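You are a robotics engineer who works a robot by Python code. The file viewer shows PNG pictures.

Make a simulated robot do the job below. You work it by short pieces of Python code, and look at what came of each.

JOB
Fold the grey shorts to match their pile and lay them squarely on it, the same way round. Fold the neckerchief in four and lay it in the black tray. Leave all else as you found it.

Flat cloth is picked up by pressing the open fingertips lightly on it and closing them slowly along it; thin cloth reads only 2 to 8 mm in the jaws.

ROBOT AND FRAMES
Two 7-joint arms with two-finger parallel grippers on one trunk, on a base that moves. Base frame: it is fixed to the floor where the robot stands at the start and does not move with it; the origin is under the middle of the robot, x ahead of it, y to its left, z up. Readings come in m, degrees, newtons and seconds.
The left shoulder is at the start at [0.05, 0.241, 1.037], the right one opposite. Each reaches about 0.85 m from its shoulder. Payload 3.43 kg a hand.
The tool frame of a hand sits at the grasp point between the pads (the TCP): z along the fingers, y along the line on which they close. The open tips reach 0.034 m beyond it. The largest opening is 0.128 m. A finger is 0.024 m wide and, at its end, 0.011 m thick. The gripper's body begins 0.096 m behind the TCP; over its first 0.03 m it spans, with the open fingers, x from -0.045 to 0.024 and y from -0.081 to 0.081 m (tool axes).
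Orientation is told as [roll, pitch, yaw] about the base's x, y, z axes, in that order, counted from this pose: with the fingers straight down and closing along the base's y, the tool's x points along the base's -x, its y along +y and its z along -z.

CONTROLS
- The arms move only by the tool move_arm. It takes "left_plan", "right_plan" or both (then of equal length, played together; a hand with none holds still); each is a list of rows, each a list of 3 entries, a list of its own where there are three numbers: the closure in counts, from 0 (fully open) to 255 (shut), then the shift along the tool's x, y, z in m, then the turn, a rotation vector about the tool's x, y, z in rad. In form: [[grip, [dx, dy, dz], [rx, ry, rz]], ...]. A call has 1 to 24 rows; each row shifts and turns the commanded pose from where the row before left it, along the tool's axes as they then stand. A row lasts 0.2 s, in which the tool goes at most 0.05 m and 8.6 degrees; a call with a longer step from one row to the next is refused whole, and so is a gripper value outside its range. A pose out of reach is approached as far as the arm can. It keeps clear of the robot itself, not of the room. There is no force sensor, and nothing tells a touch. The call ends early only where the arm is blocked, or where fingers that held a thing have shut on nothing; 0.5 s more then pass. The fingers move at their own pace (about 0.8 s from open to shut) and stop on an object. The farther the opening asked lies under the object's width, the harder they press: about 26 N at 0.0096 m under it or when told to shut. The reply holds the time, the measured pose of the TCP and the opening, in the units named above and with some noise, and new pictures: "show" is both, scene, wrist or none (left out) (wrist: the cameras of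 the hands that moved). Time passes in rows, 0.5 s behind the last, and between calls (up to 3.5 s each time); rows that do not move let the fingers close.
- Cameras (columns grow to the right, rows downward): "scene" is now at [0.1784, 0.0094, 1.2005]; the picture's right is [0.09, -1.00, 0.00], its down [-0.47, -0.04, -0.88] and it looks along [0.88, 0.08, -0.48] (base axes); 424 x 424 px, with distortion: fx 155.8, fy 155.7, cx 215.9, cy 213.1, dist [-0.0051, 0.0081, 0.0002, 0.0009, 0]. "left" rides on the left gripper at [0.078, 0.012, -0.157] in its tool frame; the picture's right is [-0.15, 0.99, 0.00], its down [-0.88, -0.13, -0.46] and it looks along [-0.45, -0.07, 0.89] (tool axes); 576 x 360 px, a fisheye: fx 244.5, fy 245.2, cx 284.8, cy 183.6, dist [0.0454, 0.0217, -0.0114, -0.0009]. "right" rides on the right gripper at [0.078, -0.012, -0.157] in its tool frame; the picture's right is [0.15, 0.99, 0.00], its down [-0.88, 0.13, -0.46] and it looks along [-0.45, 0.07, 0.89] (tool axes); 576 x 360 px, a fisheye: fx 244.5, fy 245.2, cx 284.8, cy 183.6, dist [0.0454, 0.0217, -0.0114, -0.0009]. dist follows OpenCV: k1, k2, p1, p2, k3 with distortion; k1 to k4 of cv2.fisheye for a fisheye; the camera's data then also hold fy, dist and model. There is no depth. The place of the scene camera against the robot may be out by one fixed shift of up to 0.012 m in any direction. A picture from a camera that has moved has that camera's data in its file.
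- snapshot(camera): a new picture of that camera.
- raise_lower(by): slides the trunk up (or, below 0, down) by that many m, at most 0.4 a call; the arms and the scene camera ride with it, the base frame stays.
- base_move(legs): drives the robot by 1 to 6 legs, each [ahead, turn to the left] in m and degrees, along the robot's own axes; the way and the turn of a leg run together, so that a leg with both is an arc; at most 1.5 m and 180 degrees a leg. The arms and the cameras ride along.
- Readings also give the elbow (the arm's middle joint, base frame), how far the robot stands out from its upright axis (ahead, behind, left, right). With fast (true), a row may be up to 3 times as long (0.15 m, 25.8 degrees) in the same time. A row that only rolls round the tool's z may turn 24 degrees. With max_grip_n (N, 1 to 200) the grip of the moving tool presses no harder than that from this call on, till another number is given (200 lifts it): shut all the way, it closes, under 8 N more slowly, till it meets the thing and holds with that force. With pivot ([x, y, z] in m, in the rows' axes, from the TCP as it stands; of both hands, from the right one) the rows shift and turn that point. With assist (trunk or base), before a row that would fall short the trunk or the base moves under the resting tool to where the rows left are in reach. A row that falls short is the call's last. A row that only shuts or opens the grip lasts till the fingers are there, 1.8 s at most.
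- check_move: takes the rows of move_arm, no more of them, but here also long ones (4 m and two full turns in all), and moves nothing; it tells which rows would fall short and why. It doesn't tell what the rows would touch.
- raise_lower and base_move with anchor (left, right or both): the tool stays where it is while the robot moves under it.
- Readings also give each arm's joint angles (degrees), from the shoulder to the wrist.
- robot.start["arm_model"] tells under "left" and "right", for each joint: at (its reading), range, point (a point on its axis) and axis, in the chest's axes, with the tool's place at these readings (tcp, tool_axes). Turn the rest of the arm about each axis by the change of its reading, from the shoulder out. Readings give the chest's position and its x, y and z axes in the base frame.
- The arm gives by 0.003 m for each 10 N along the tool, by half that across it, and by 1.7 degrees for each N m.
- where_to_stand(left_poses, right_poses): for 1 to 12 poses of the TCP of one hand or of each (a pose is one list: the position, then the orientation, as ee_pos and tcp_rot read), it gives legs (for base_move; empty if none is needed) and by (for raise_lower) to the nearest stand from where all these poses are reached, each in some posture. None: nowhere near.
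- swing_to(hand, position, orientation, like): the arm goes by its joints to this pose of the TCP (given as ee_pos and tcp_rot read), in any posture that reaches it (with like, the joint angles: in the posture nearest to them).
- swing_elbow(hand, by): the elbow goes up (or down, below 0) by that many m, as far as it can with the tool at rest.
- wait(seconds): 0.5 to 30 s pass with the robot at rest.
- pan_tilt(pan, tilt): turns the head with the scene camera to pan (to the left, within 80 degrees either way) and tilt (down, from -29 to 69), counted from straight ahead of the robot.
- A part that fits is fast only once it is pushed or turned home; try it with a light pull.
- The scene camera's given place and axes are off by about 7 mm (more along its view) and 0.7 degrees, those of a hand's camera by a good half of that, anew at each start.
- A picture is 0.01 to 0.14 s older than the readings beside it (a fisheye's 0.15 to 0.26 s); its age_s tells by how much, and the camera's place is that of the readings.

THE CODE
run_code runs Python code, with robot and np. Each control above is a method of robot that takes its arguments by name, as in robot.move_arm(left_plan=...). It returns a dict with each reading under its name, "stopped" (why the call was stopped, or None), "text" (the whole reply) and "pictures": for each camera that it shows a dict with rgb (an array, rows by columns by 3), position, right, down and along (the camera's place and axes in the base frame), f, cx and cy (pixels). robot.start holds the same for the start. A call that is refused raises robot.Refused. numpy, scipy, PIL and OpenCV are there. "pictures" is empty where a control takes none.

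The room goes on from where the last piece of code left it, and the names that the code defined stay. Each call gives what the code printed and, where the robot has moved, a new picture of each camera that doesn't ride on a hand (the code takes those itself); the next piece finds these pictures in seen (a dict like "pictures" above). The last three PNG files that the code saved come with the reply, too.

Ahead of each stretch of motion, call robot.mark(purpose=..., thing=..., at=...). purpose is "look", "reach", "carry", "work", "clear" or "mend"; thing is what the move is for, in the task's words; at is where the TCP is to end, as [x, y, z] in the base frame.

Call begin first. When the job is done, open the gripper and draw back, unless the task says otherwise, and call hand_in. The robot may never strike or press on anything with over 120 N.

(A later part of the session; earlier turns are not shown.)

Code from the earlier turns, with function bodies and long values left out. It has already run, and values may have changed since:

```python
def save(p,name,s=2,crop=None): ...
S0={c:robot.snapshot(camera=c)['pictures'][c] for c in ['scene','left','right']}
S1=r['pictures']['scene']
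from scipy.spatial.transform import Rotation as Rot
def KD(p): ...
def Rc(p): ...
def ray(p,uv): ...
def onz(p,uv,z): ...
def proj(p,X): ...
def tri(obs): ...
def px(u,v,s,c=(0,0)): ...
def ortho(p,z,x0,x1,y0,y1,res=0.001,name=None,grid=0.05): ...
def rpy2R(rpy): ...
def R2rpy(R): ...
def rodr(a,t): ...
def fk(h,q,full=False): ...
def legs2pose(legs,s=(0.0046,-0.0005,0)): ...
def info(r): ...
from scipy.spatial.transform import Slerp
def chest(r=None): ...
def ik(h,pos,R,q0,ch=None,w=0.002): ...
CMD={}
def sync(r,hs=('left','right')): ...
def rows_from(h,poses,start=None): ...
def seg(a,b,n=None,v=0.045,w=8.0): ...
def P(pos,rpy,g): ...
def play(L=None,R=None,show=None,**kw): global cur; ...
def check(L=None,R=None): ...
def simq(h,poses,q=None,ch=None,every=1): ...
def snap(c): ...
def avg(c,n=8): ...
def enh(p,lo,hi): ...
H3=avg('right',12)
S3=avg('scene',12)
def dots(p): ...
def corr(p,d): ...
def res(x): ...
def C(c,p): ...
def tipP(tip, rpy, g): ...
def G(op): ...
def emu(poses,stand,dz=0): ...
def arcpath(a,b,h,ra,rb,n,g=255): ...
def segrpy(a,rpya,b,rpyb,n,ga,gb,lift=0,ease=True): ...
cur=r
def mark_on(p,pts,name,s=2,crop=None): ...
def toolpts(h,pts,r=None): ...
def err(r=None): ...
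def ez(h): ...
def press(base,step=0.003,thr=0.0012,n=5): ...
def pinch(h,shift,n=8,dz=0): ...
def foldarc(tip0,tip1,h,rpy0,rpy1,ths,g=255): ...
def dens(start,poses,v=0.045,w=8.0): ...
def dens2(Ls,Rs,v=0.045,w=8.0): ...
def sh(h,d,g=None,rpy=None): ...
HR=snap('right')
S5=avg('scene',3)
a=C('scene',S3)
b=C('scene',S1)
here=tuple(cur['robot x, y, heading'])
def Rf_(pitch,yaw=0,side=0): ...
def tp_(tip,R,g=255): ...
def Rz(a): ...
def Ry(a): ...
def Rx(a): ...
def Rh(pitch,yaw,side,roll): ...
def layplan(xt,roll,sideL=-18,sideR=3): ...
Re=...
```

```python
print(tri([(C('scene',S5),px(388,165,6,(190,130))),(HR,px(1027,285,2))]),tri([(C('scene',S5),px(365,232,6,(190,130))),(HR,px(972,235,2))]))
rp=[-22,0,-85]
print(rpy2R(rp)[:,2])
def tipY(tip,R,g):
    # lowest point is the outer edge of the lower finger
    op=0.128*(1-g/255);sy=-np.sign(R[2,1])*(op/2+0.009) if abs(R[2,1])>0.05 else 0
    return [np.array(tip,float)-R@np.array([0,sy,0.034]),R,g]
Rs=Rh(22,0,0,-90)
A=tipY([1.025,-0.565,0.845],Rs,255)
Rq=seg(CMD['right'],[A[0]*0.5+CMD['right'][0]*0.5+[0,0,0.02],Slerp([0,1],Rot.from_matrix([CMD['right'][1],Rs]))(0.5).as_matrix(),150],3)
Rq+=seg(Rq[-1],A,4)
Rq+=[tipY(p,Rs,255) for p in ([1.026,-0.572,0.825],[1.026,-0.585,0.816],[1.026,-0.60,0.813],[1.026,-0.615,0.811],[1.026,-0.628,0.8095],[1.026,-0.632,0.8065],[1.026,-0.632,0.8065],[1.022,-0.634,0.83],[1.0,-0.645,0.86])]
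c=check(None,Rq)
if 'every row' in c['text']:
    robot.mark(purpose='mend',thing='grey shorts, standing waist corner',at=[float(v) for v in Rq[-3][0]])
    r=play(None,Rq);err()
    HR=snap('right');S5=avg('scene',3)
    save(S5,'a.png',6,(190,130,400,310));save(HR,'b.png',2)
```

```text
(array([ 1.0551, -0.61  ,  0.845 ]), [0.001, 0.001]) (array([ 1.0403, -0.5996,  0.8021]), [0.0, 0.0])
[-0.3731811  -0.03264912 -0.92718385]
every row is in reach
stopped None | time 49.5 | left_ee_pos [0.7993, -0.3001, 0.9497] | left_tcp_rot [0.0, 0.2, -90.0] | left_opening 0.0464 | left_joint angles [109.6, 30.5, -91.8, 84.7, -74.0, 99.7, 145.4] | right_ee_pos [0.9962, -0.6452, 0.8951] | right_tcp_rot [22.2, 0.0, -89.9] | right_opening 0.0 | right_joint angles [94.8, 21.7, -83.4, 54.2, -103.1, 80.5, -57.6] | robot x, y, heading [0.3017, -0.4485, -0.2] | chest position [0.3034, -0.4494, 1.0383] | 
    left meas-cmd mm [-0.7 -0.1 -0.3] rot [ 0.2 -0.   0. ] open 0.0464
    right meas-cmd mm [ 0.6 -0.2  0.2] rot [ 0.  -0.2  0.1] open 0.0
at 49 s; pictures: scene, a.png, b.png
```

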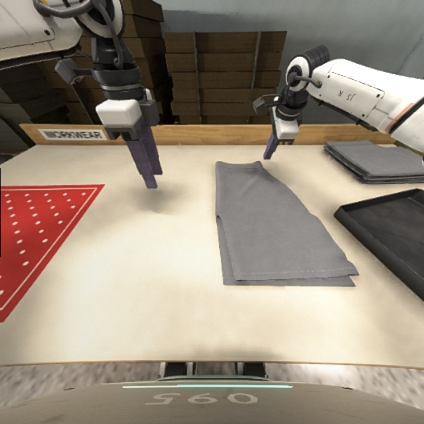

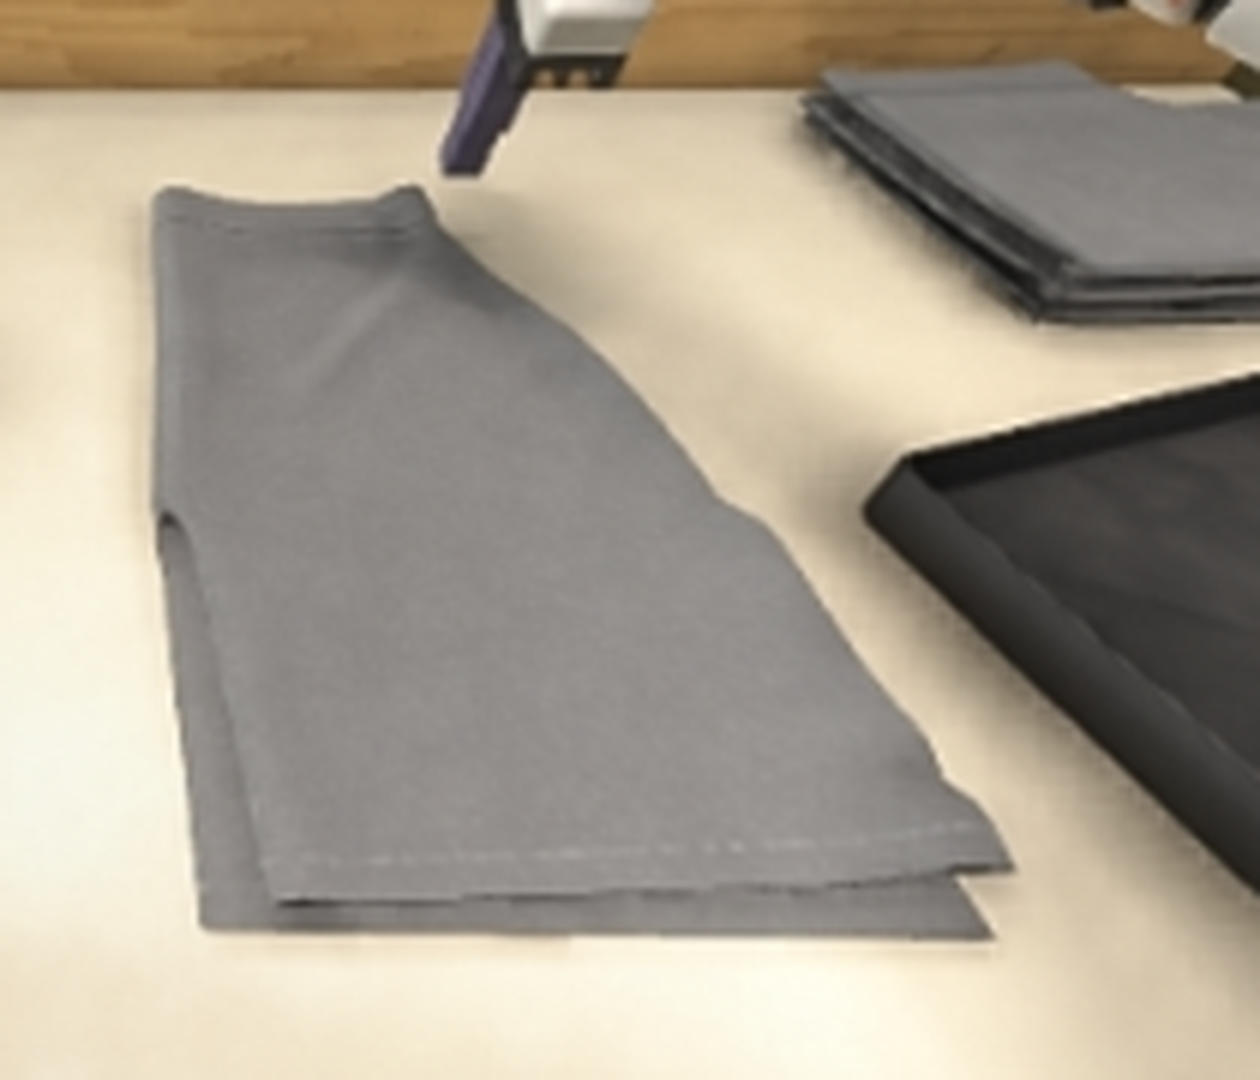

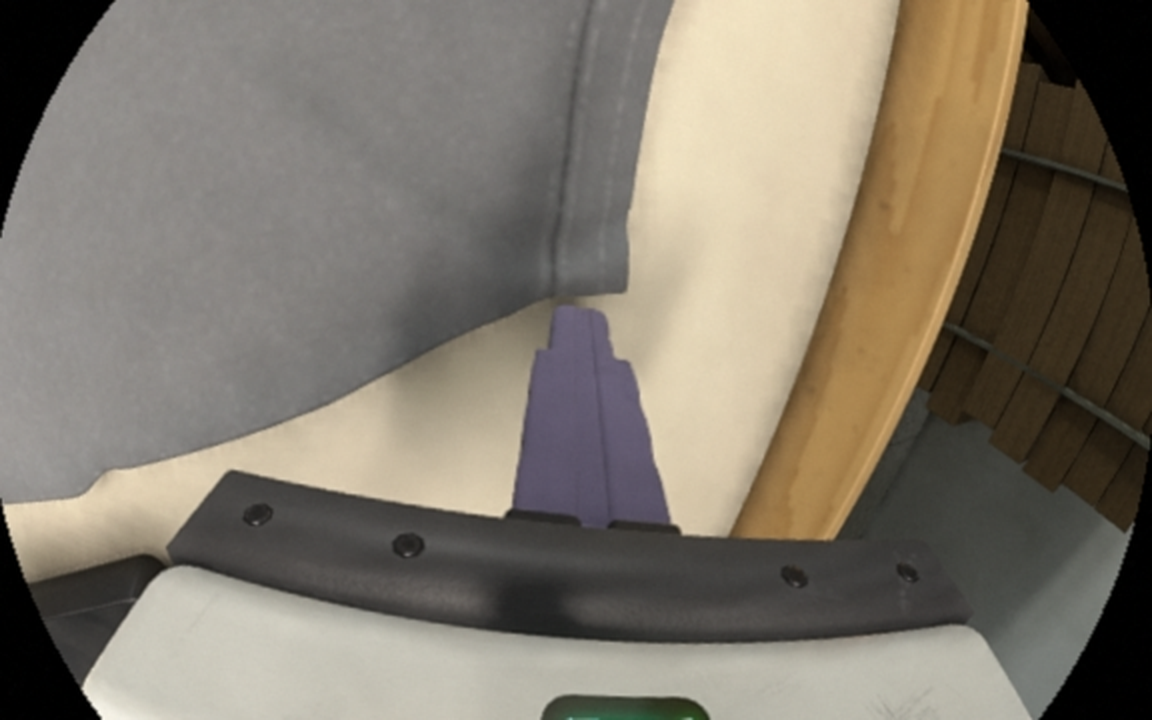

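```python
OP=0.058
La=np.array([0.791,-0.484,0.808]);Ra=np.array([0.794,-0.697,0.808])
RL=Rh(0,0,-10,270);RR=Rh(0,0,0,-90)
Lg=tipP(La+[0,0,0.03],RL,G(OP));Rg=tipP(Ra+[0,0,0.03],RR,G(OP))
Lq=seg(CMD['left'],Lg,6)+[tipP(La+[0,0,dz],RL,G(OP)) for dz in (0.014,0.004,-0.002)]
Rq=seg(CMD['right'],Rg,6)+[tipP(Ra+[0,0,dz],RR,G(OP)) for dz in (0.014,0.004,-0.002)]
c=check(Lq,Rq)
if 'every row' in c['text']:
    robot.mark(purpose='reach',thing='grey shorts, cross-fold line',at=[float(v) for v in Rq[-1][0]])
    r=play(Lq,Rq);err()
    HR=snap('right');HL=snap('left');S5=avg('scene',3)
    save(S5,'a.png',5,(160,90,400,310));save(HR,'b.png',2);save(HL,'c.png',2)
```

```text
every row is in reach
stopped None | time 52.1 | left_ee_pos [0.7908, -0.4898, 0.842] | left_tcp_rot [0.1, -10.3, -90.0] | left_opening 0.0581 | left_joint angles [97.2, 9.8, -92.9, 78.0, -79.0, 80.2, 157.9] | right_ee_pos [0.7944, -0.6975, 0.8399] | right_tcp_rot [0.0, -0.2, -90.1] | right_opening 0.0581 | right_joint angles [91.7, 46.8, -85.0, 94.4, -88.5, 96.2, -42.3] | robot x, y, heading [0.3017, -0.4485, -0.2] | chest position [0.3031, -0.4495, 1.0352] | 
    left meas-cmd mm [-0.2  0.1  0.4] rot [-0.3 -0.1  0. ] open 0.0581
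    right meas-cmd mm [ 0.4 -0.5 -0.1] rot [-0.2  0.  -0.1] open 0.0581
at 52 s; pictures: scene, a.png, b.png, c.png
```

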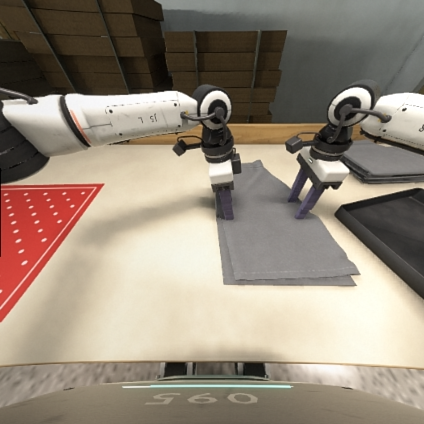

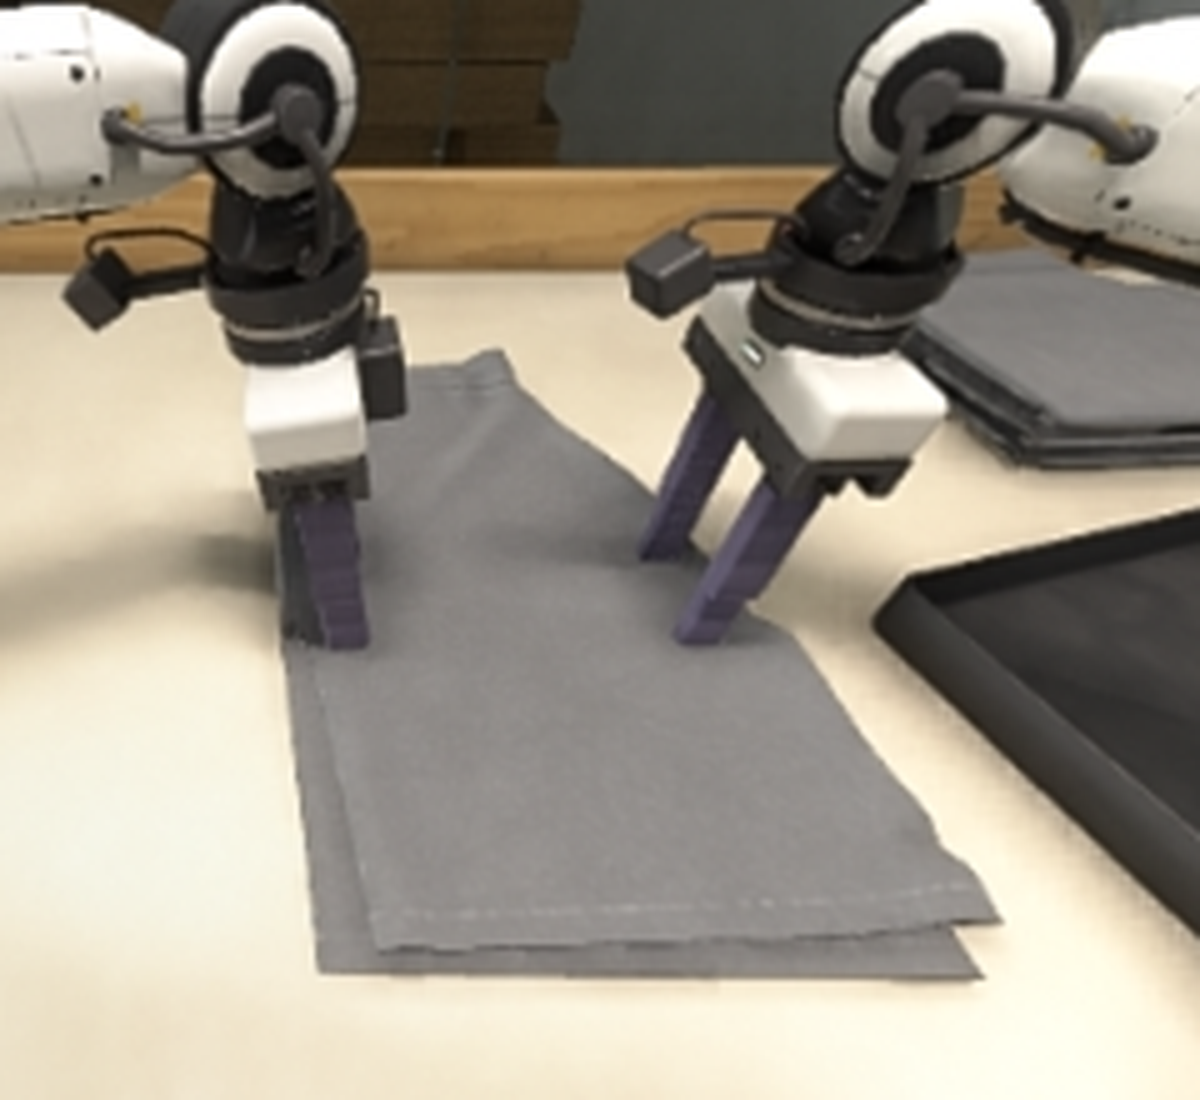

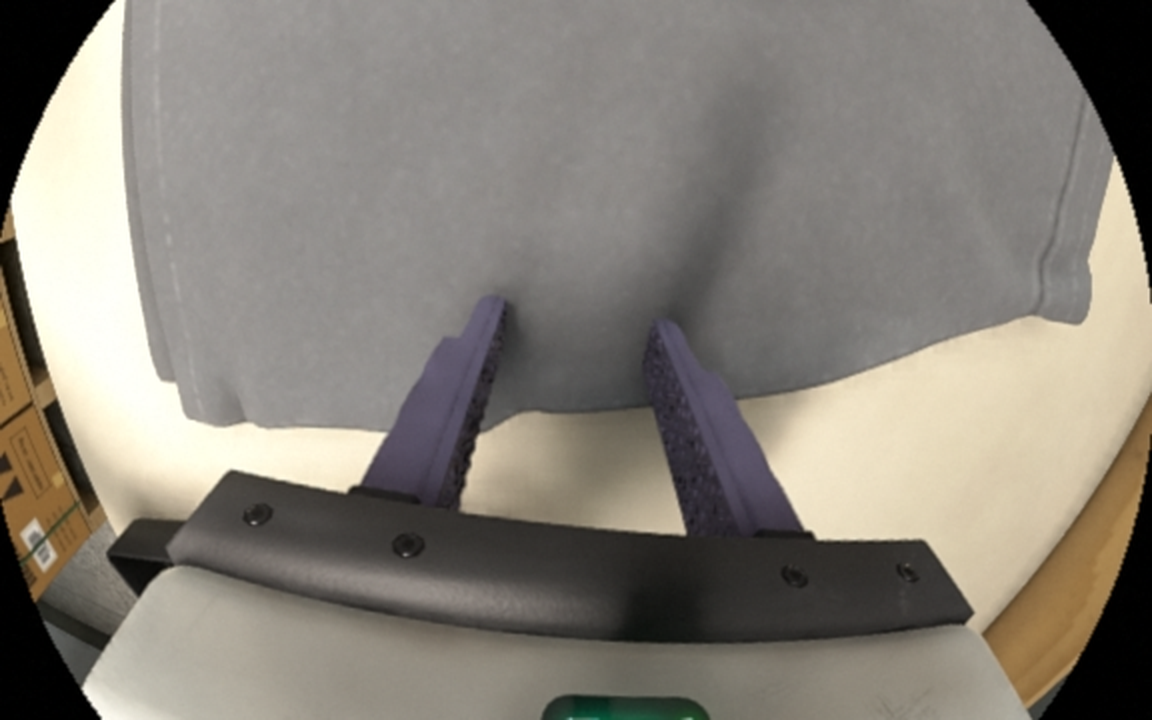

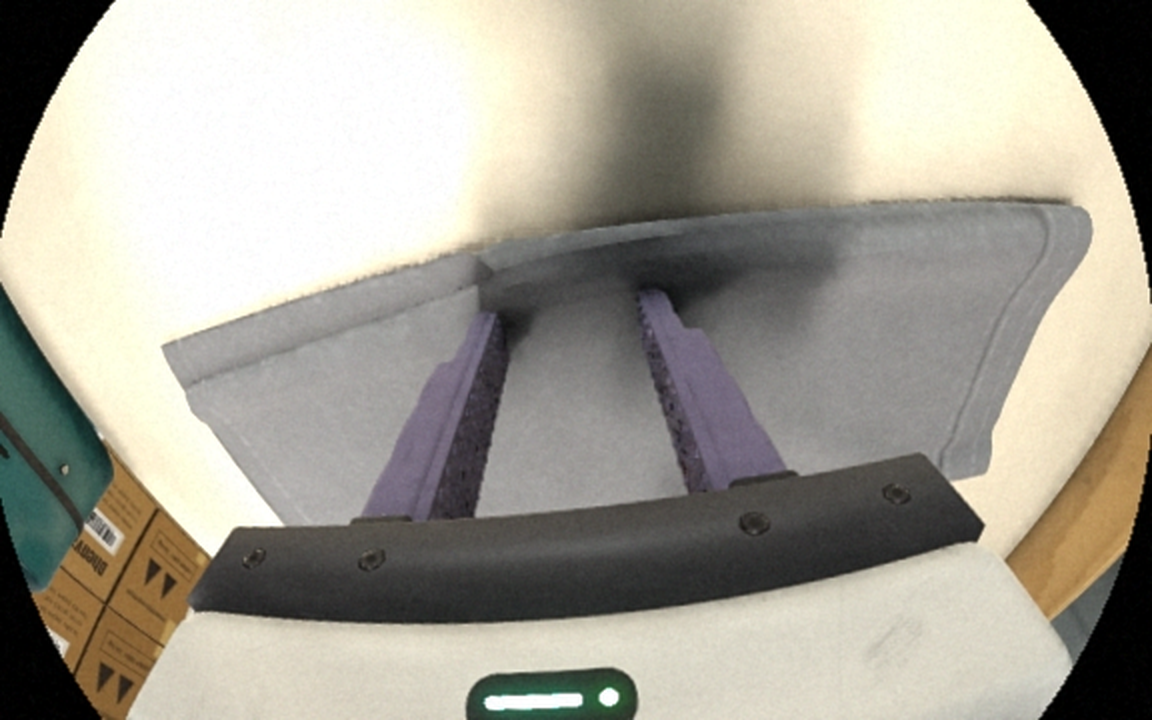

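```python
robot.mark(purpose='work',thing='grey shorts, pinch the cross-fold line',at=[0.794,-0.697,0.838])
r=play([sh('left',[0,0,-0.0025])],[sh('right',[0,0,-0.003])]);err()
dzl=min(0,ez('left')-0.002);dzr=min(0,ez('right')-0.002);print(dzl,dzr)
r=play(pinch('left',[0,0,0],9,dzl),pinch('right',[0,0,0],9,dzr));err()
HR=snap('right');HL=snap('left');S5=avg('scene',3)
save(S5,'a.png',5,(160,90,400,310));save(HR,'b.png',2);save(HL,'c.png',2)
```

```text
stopped None | time 52.5 | left_ee_pos [0.7906, -0.4898, 0.8405] | left_tcp_rot [0.2, -10.3, -90.0] | left_opening 0.0581 | left_joint angles [97.0, 9.8, -93.0, 78.1, -79.2, 80.0, 157.9] | right_ee_pos [0.7944, -0.6974, 0.8389] | right_tcp_rot [0.1, -0.2, -90.1] | right_opening 0.0581 | right_joint angles [91.5, 46.8, -85.1, 94.5, -88.7, 96.0, -42.3] | robot x, y, heading [0.3017, -0.4485, -0.2] | chest position [0.3029, -0.4494, 1.0353] | 
    left meas-cmd mm [-0.4  0.1  1.4] rot [-0.3 -0.2  0. ] open 0.0581
    right meas-cmd mm [ 0.4 -0.4  1.9] rot [-0.2 -0.1 -0.1] open 0.0581
-0.0005672417344183538 -0.00010000000000009827
stopped None | time 61.4 | left_ee_pos [0.7907, -0.4904, 0.8405] | left_tcp_rot [0.2, -10.2, -90.0] | left_opening 0.0042 | left_joint angles [97.0, 9.6, -93.1, 77.9, -79.1, 80.1, 157.9] | right_ee_pos [0.7942, -0.6973, 0.8389] | right_tcp_rot [0.1, 0.2, -90.0] | right_opening 0.0103 | right_joint angles [91.4, 46.9, -84.8, 94.5, -88.5, 95.9, -42.6] | robot x, y, heading [0.3017, -0.4485, -0.2] | chest position [0.3028, -0.4495, 1.0352] | 
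    left meas-cmd mm [-0.3 -0.5  2. ] rot [-0.2 -0.2  0. ] open 0.0042
    right meas-cmd mm [ 0.2 -0.3  2. ] rot [ 0.2 -0.1 -0. ] open 0.0103
at 61 s; pictures: scene, a.png, b.png, c.png
```

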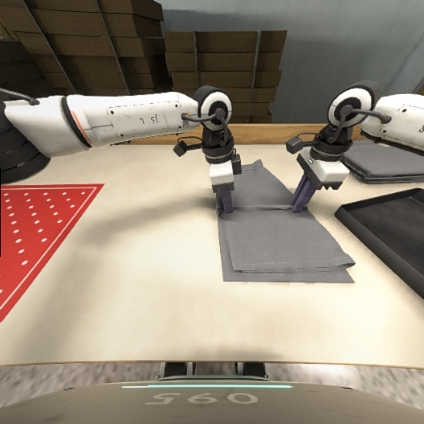

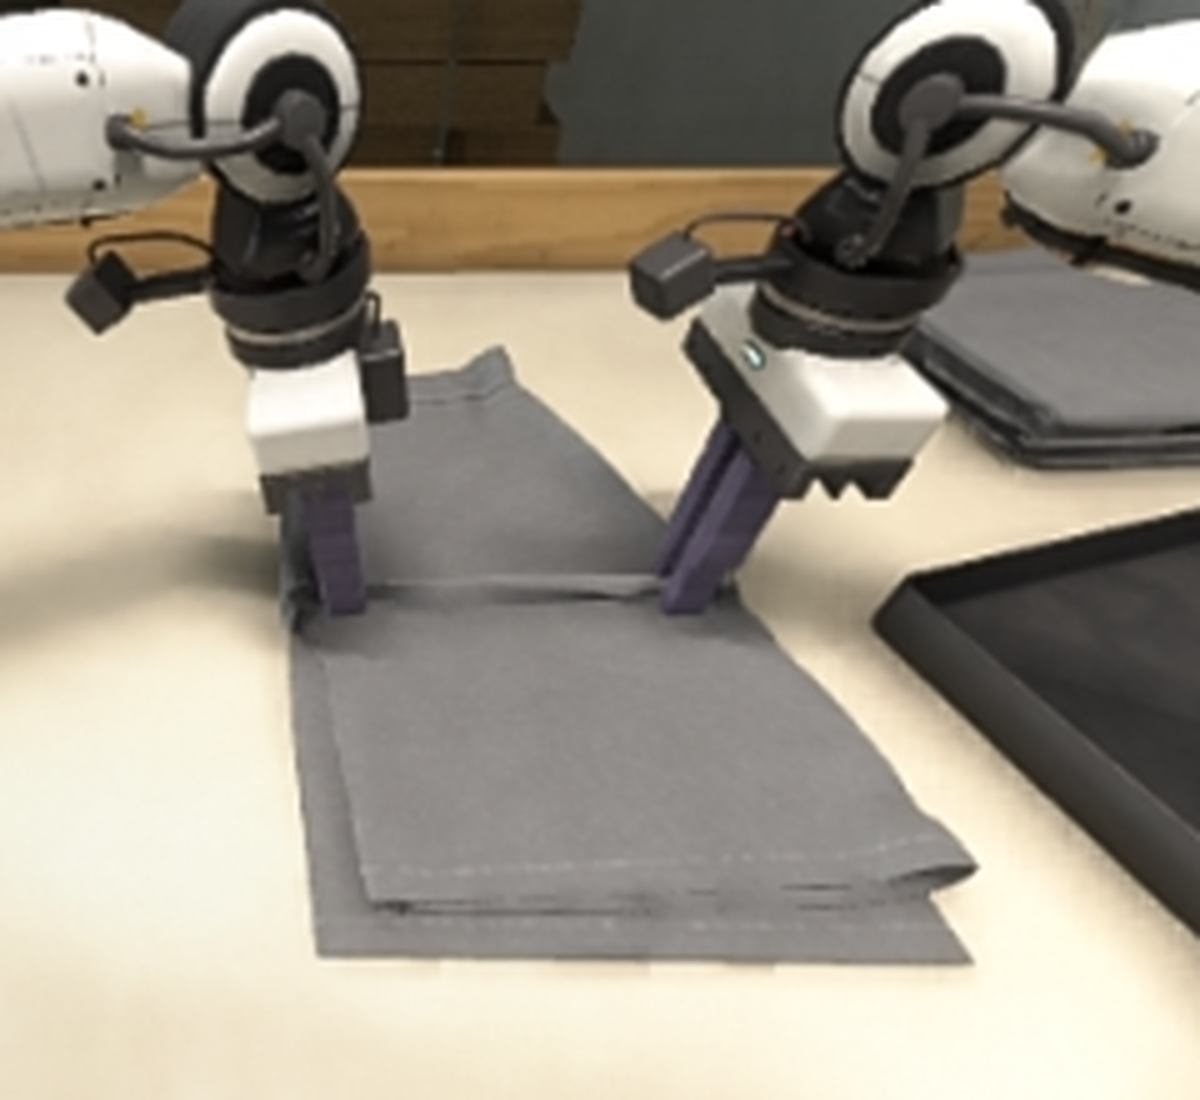

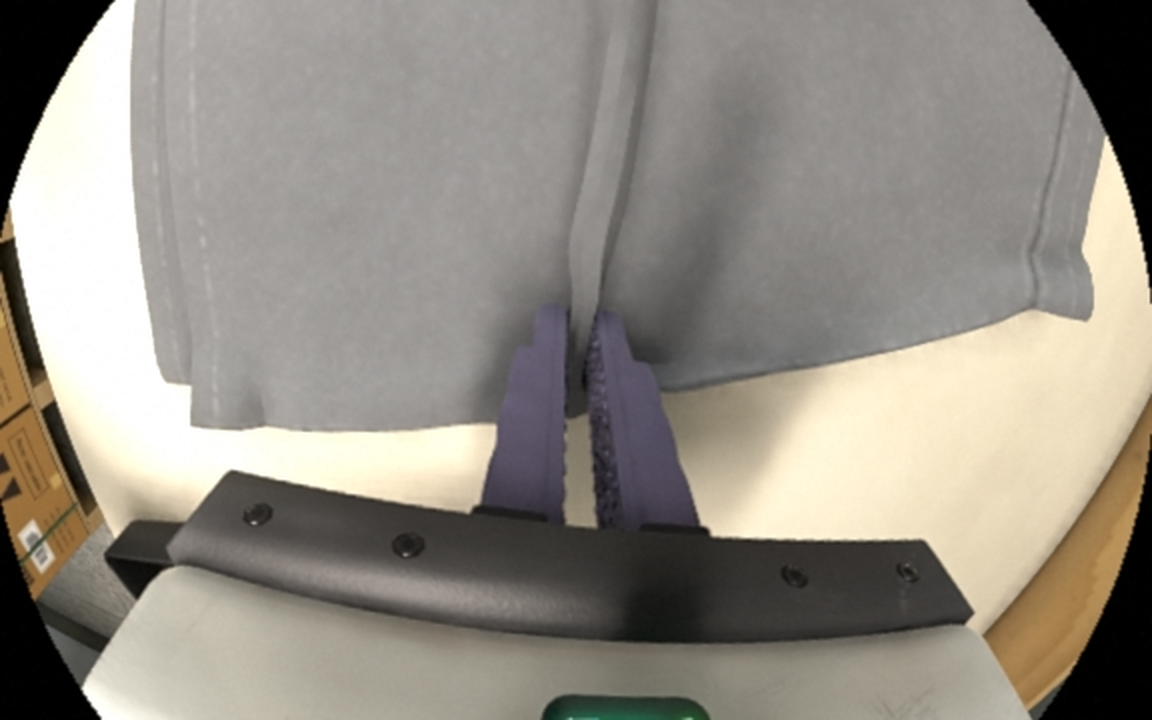

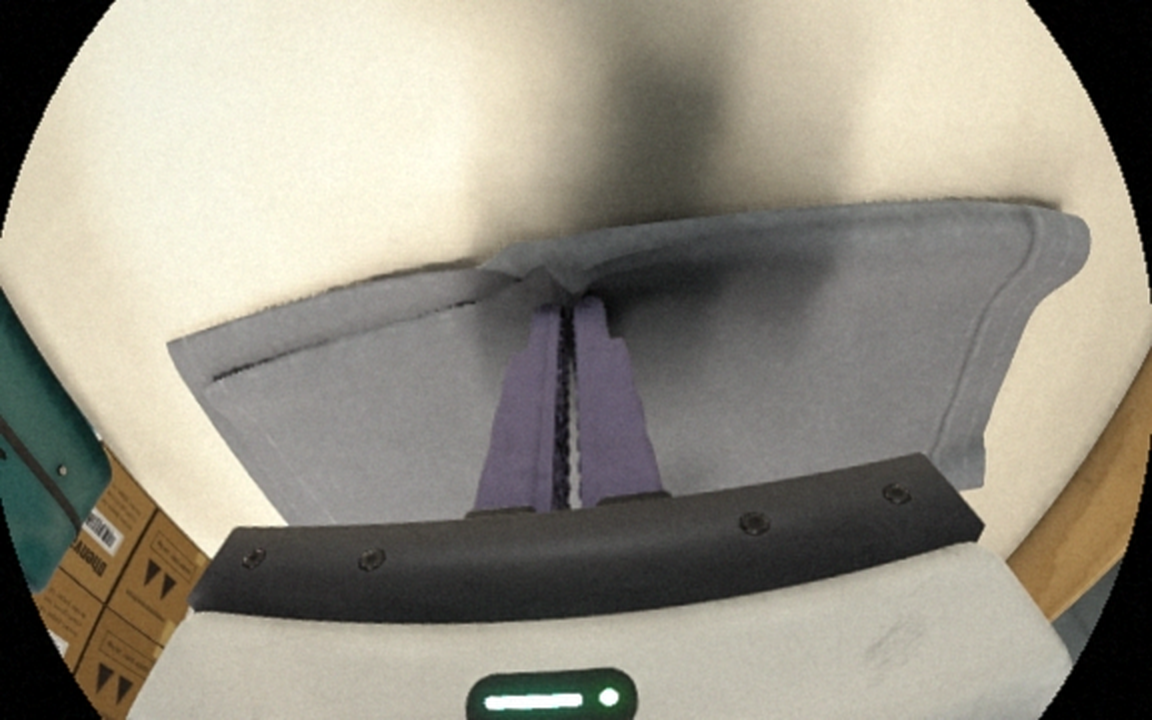

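```python
robot.mark(purpose='work',thing='grey shorts, cross fold',at=[0.794,-0.697,0.91])
zs=(0.008,0.02,0.035,0.053,0.072)
r=play([sh('left',[0,0,z]) for z in zs],[sh('right',[0,0,z]) for z in zs]);err()
HR=snap('right');HL=snap('left');S5=avg('scene',3)
save(S5,'a.png',5,(160,90,400,310));save(HR,'b.png',2);save(HL,'c.png',2)
```

```text
stopped None | time 62.9 | left_ee_pos [0.7905, -0.4906, 0.9106] | left_tcp_rot [0.0, -10.0, -89.9] | left_opening 0.0038 | left_joint angles [103.2, 8.5, -89.0, 74.4, -74.3, 87.1, 157.0] | right_ee_pos [0.7949, -0.6976, 0.9086] | right_tcp_rot [0.0, -0.2, -89.9] | right_opening 0.0103 | right_joint angles [97.9, 45.0, -81.4, 91.2, -84.1, 104.1, -42.9] | robot x, y, heading [0.3017, -0.4485, -0.2] | chest position [0.3034, -0.4497, 1.0352] | 
    left meas-cmd mm [-0.5 -0.7  0.1] rot [-0.   0.   0.1] open 0.0038
    right meas-cmd mm [ 0.9 -0.6 -0.3] rot [-0.2 -0.   0.1] open 0.0103
at 63 s; pictures: scene, a.png, b.png, c.png
```

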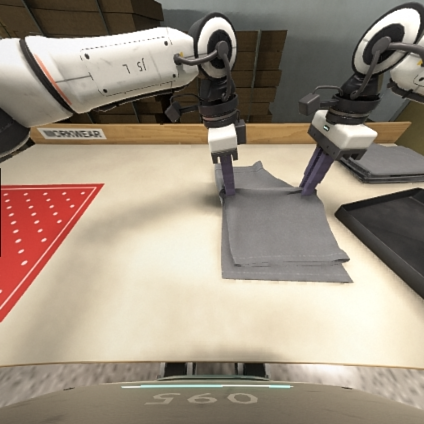

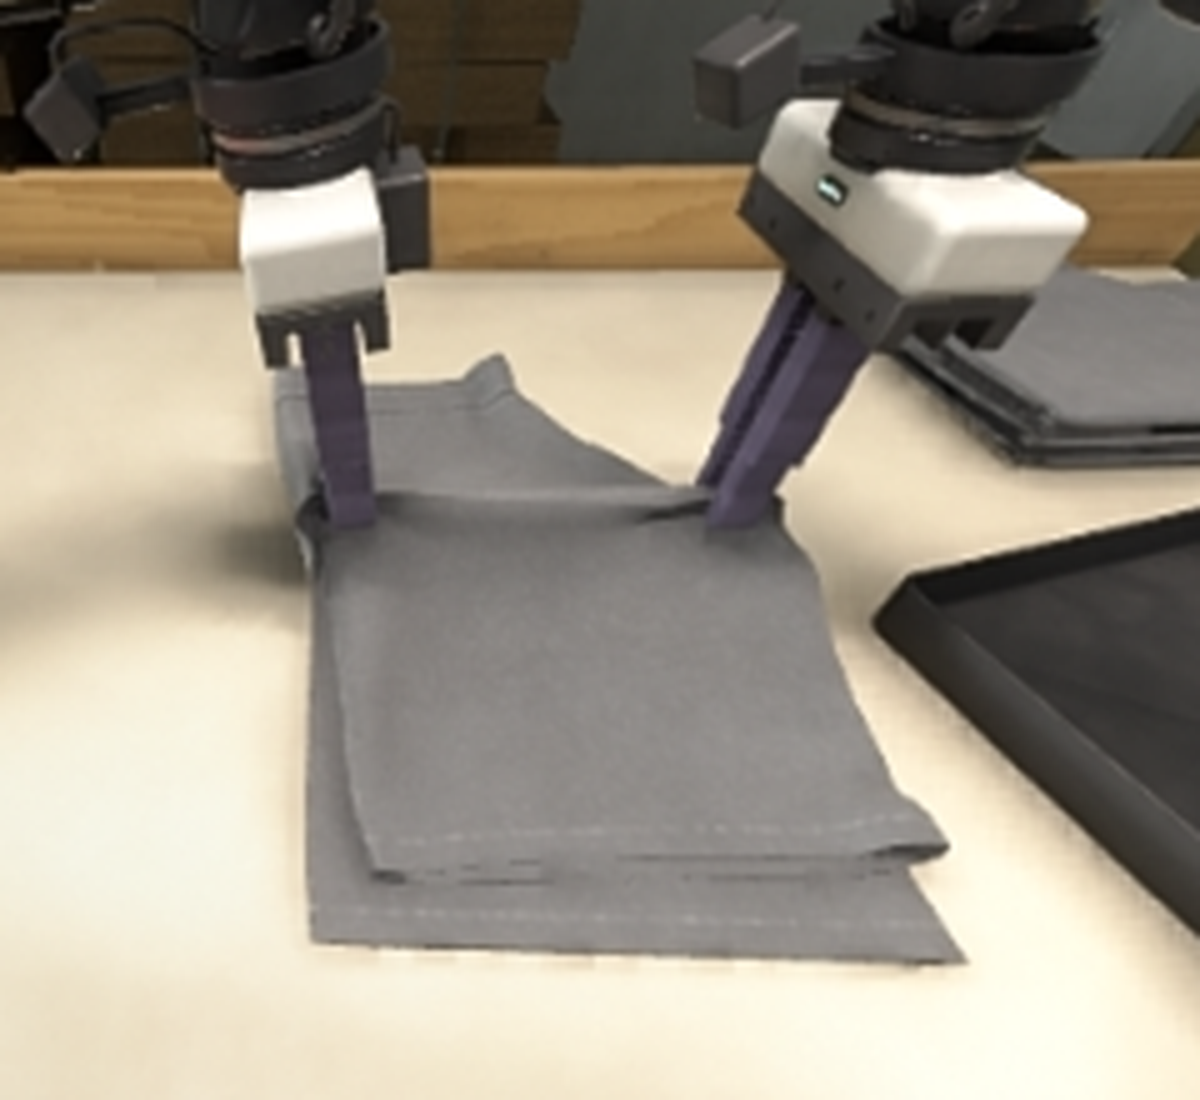

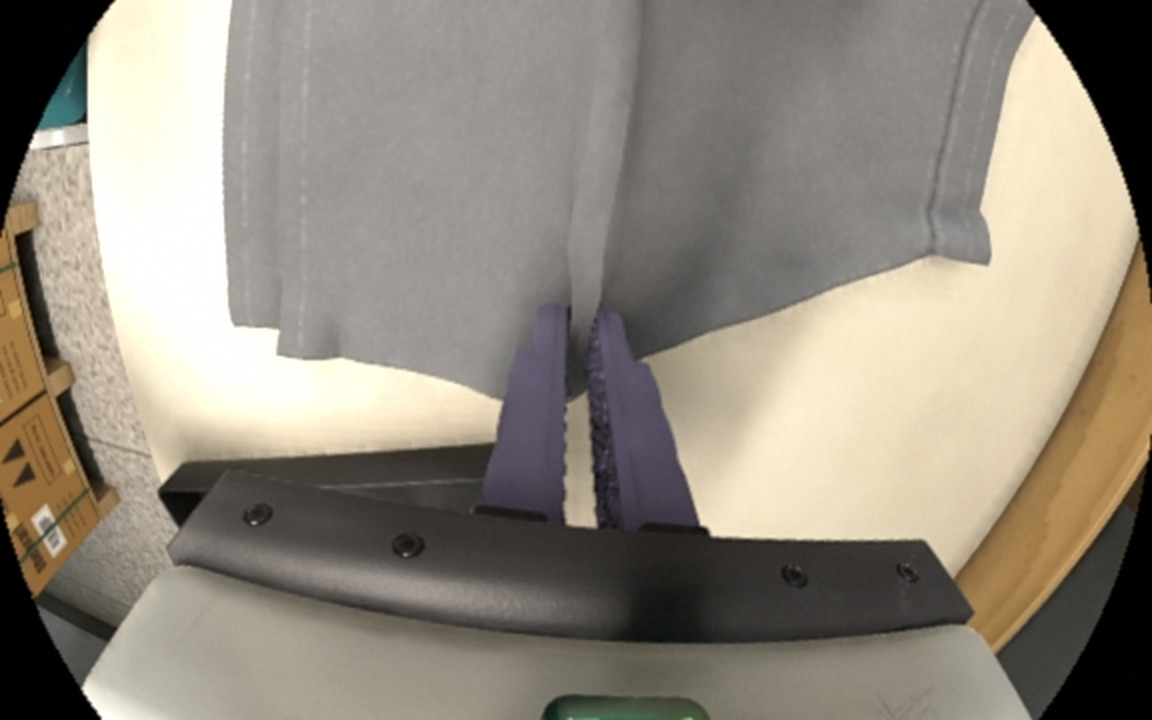

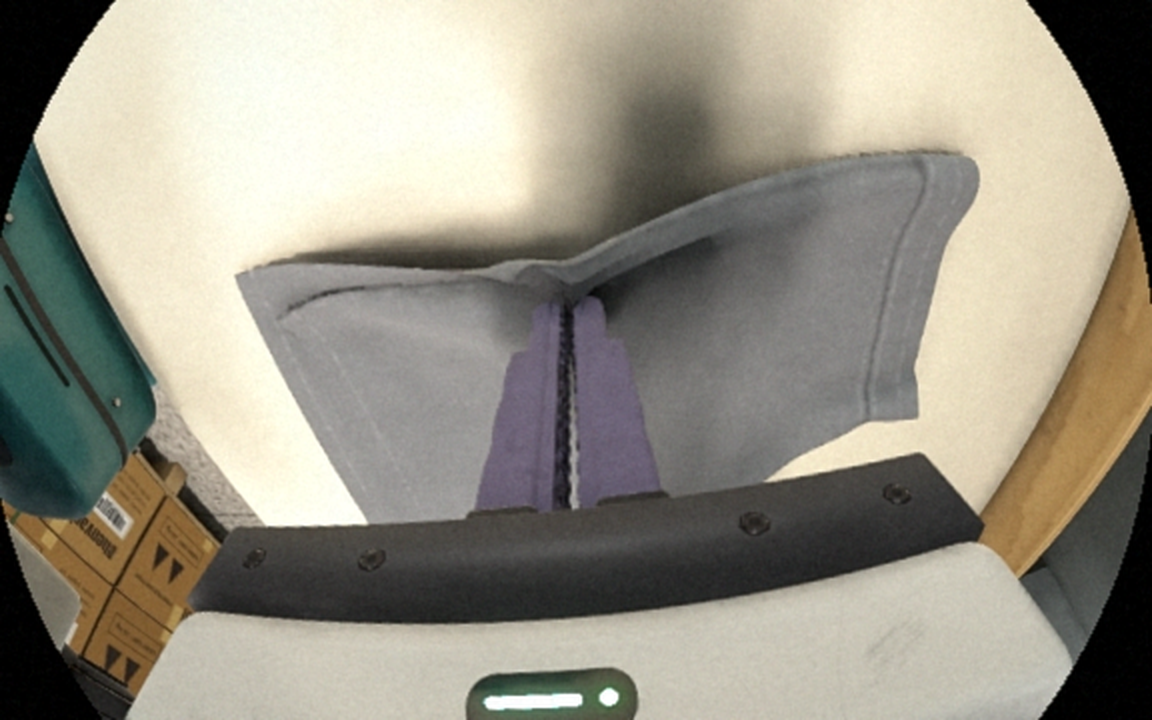

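```python
robot.mark(purpose='mend',thing='grey shorts, bare the lower half at the fold line',at=[0.793,-0.664,0.848])
Lq=[sh('left',[0,a,z]) for a,z in ((0.006,-0.012),(0.014,-0.026),(0.021,-0.040),(0.026,-0.052),(0.027,-0.060))]
Rq=[sh('right',[-0.002,a,z]) for a,z in ((0.009,-0.008),(0.019,-0.02),(0.028,-0.034),(0.033,-0.048),(0.034,-0.059))]
r=play(Lq,Rq);err()
HR=snap('right');HL=snap('left');S5=avg('scene',3)
save(S5,'a.png',5,(160,90,400,310));save(HR,'b.png',2);save(HL,'c.png',2)
```

```text
stopped None | time 64.4 | left_ee_pos [0.7911, -0.4634, 0.8505] | left_tcp_rot [0.0, -10.1, -90.0] | left_opening 0.0038 | left_joint angles [98.2, 14.1, -93.3, 81.3, -78.0, 80.7, 156.9] | right_ee_pos [0.7924, -0.6632, 0.8502] | right_tcp_rot [0.1, -0.2, -89.9] | right_opening 0.0103 | right_joint angles [92.4, 42.4, -84.7, 94.6, -87.8, 96.9, -37.9] | robot x, y, heading [0.3017, -0.4485, -0.2] | chest position [0.3031, -0.4496, 1.0381] | 
    left meas-cmd mm [ 0.1 -0.5  0. ] rot [-0.1  0.   0. ] open 0.0038
    right meas-cmd mm [ 0.4 -0.2  0.3] rot [-0.2 -0.1  0.1] open 0.0103
at 64 s; pictures: scene, a.png, b.png, c.png
```

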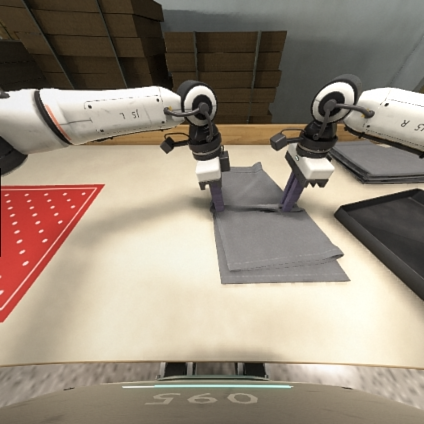

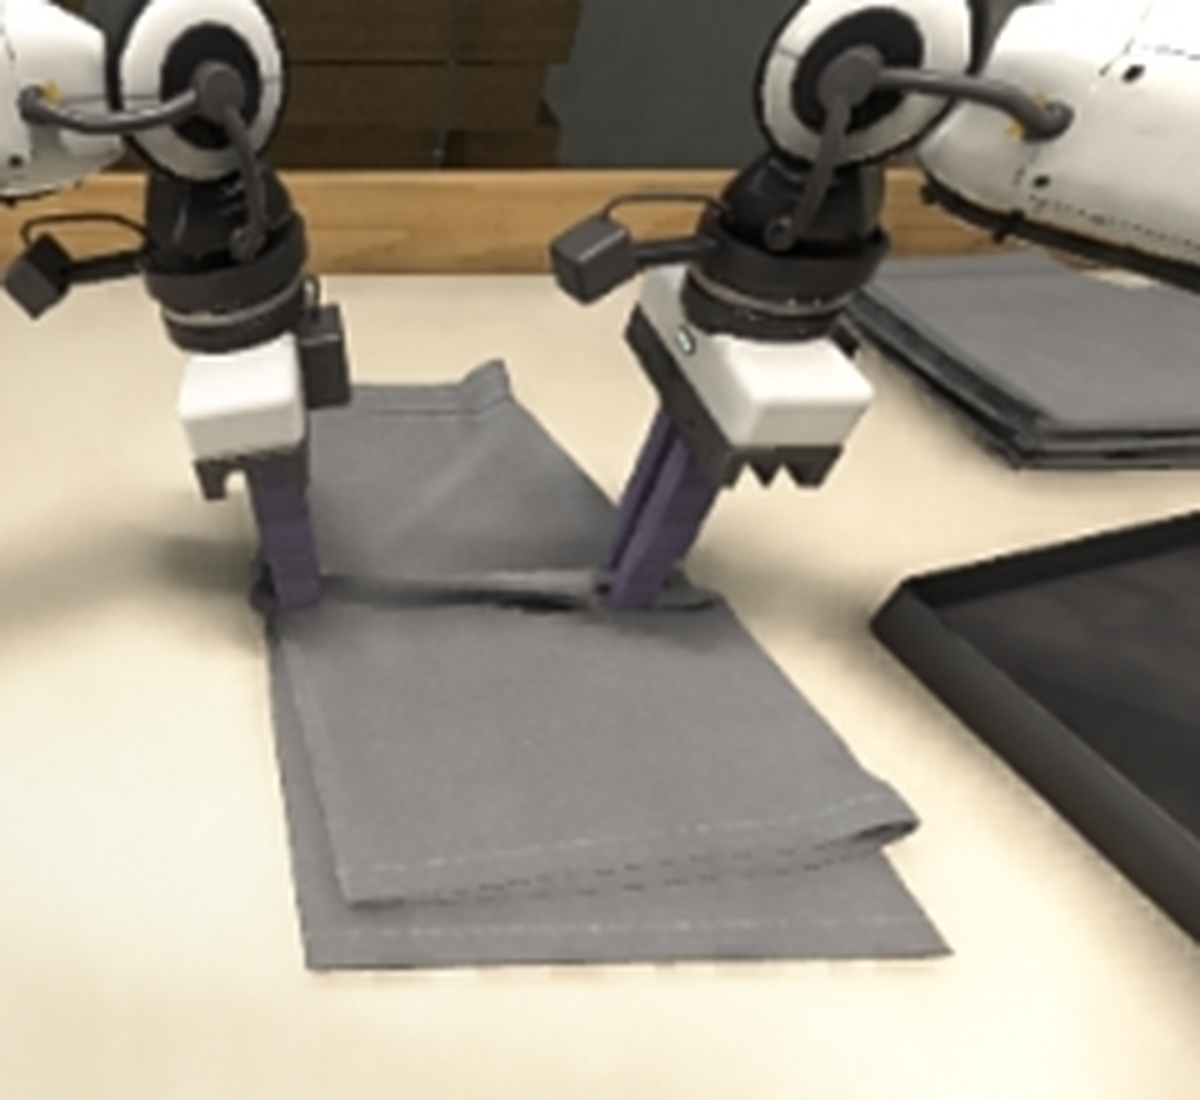

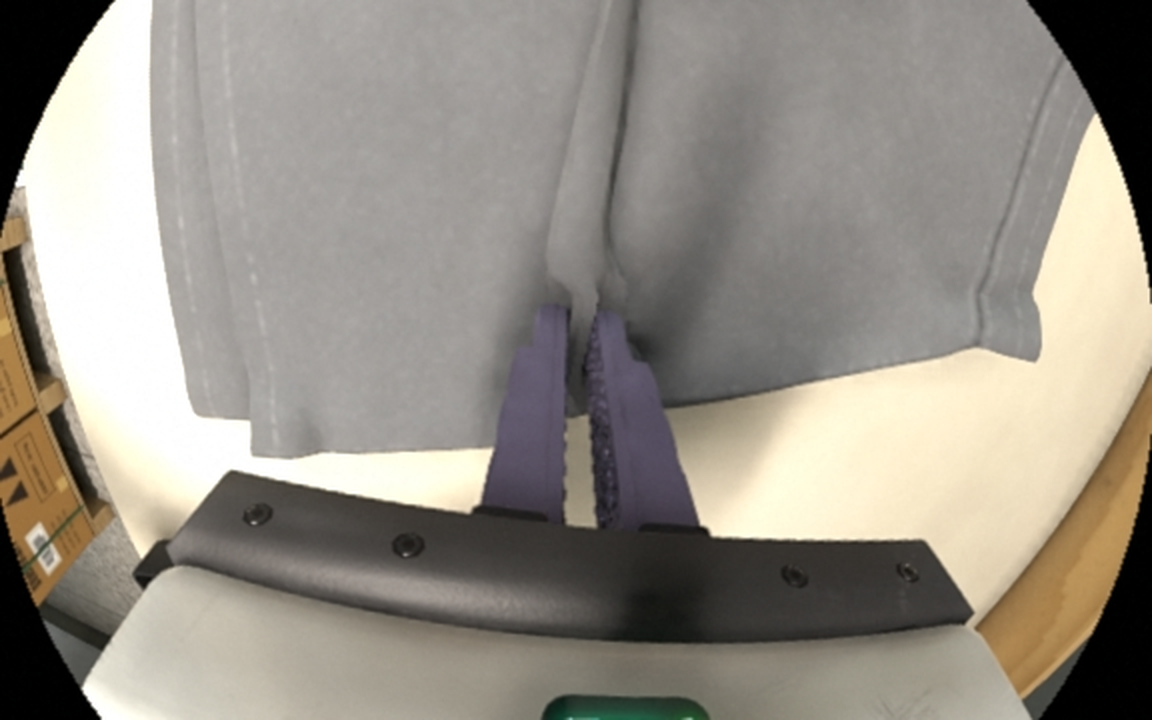

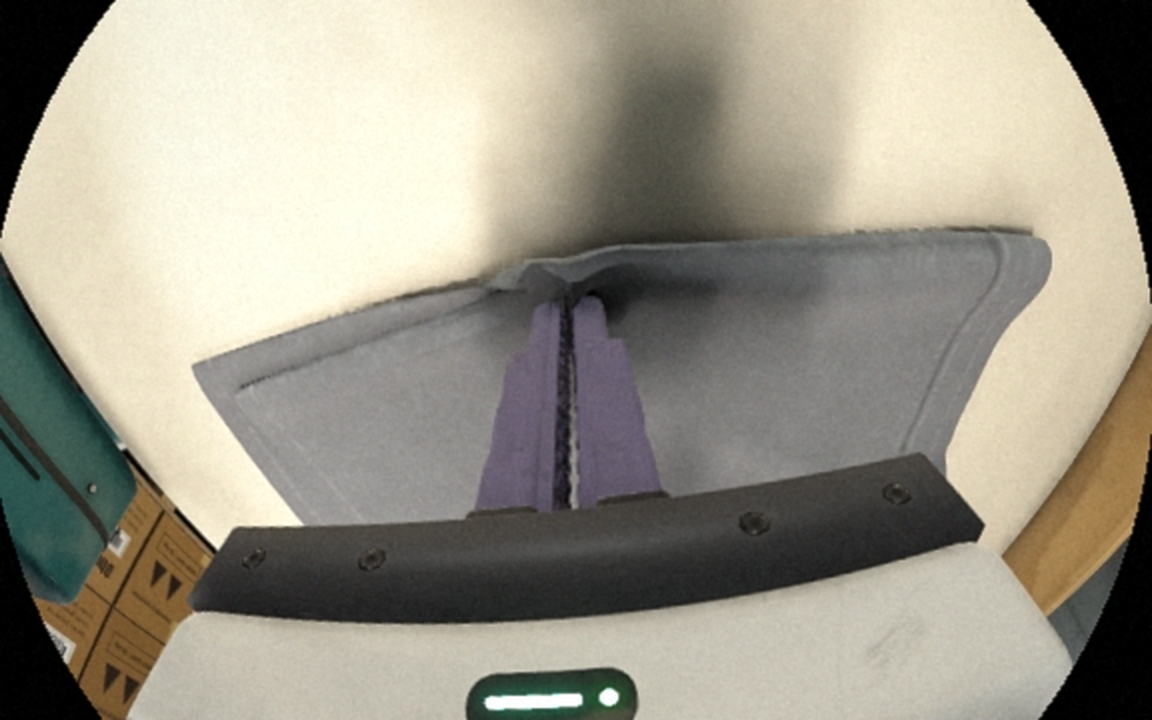

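```python
robot.mark(purpose='mend',thing='grey shorts, grip anew at the edges',at=[0.793,-0.73,0.87])
RL2=Rh(0,0,-18,270);RR2=Rh(0,0,22,-90)
Lq=[sh('left',[0,0,0.001],G(.035)),sh('left',[0,0,0.003],G(.045)),sh('left',[0,0,0.008],G(.05)),sh('left',[0,0.002,0.028],G(.055))]
Rq=[sh('right',[0,0,0.001],G(.035)),sh('right',[0,0,0.003],G(.045)),sh('right',[0,-0.002,0.008],G(.05)),sh('right',[0,-0.008,0.028],G(.055))]
Lq+=seg(Lq[-1],tipP([0.791,-0.428,0.852],RL2,G(.06)),3);Rq+=seg(Rq[-1],tipP([0.793,-0.715,0.852],RR2,G(.06)),3)
c=check(Lq,Rq)
if 'every row' in c['text']:
    r=play(Lq,Rq);err()
    HR=avg('right',4);HL=avg('left',4);S5=avg('scene',3)
    save(S5,'a.png',5,(160,90,400,310));save(HR,'b.png',2);save(HL,'c.png',2)
```

```text
every row is in reach
stopped None | time 66.5 | left_ee_pos [0.7901, -0.4289, 0.8882] | left_tcp_rot [0.3, -17.9, -90.0] | left_opening 0.06 | left_joint angles [98.6, 25.0, -88.5, 88.4, -74.7, 79.1, 153.7] | right_ee_pos [0.7934, -0.7171, 0.8881] | right_tcp_rot [0.3, 21.9, -89.8] | right_opening 0.0612 | right_joint angles [88.1, 57.6, -74.8, 90.0, -72.8, 91.3, -55.8] | robot x, y, heading [0.3017, -0.4485, -0.2] | chest position [0.3032, -0.4496, 1.0379] | 
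    left meas-cmd mm [-0.9  0.   0.2] rot [ 0.1 -0.3  0.1] open 0.06
    right meas-cmd mm [ 0.4 -0.5  0.1] rot [-0.1 -0.3  0.1] open 0.0612
at 67 s; pictures: scene, a.png, b.png, c.png
```

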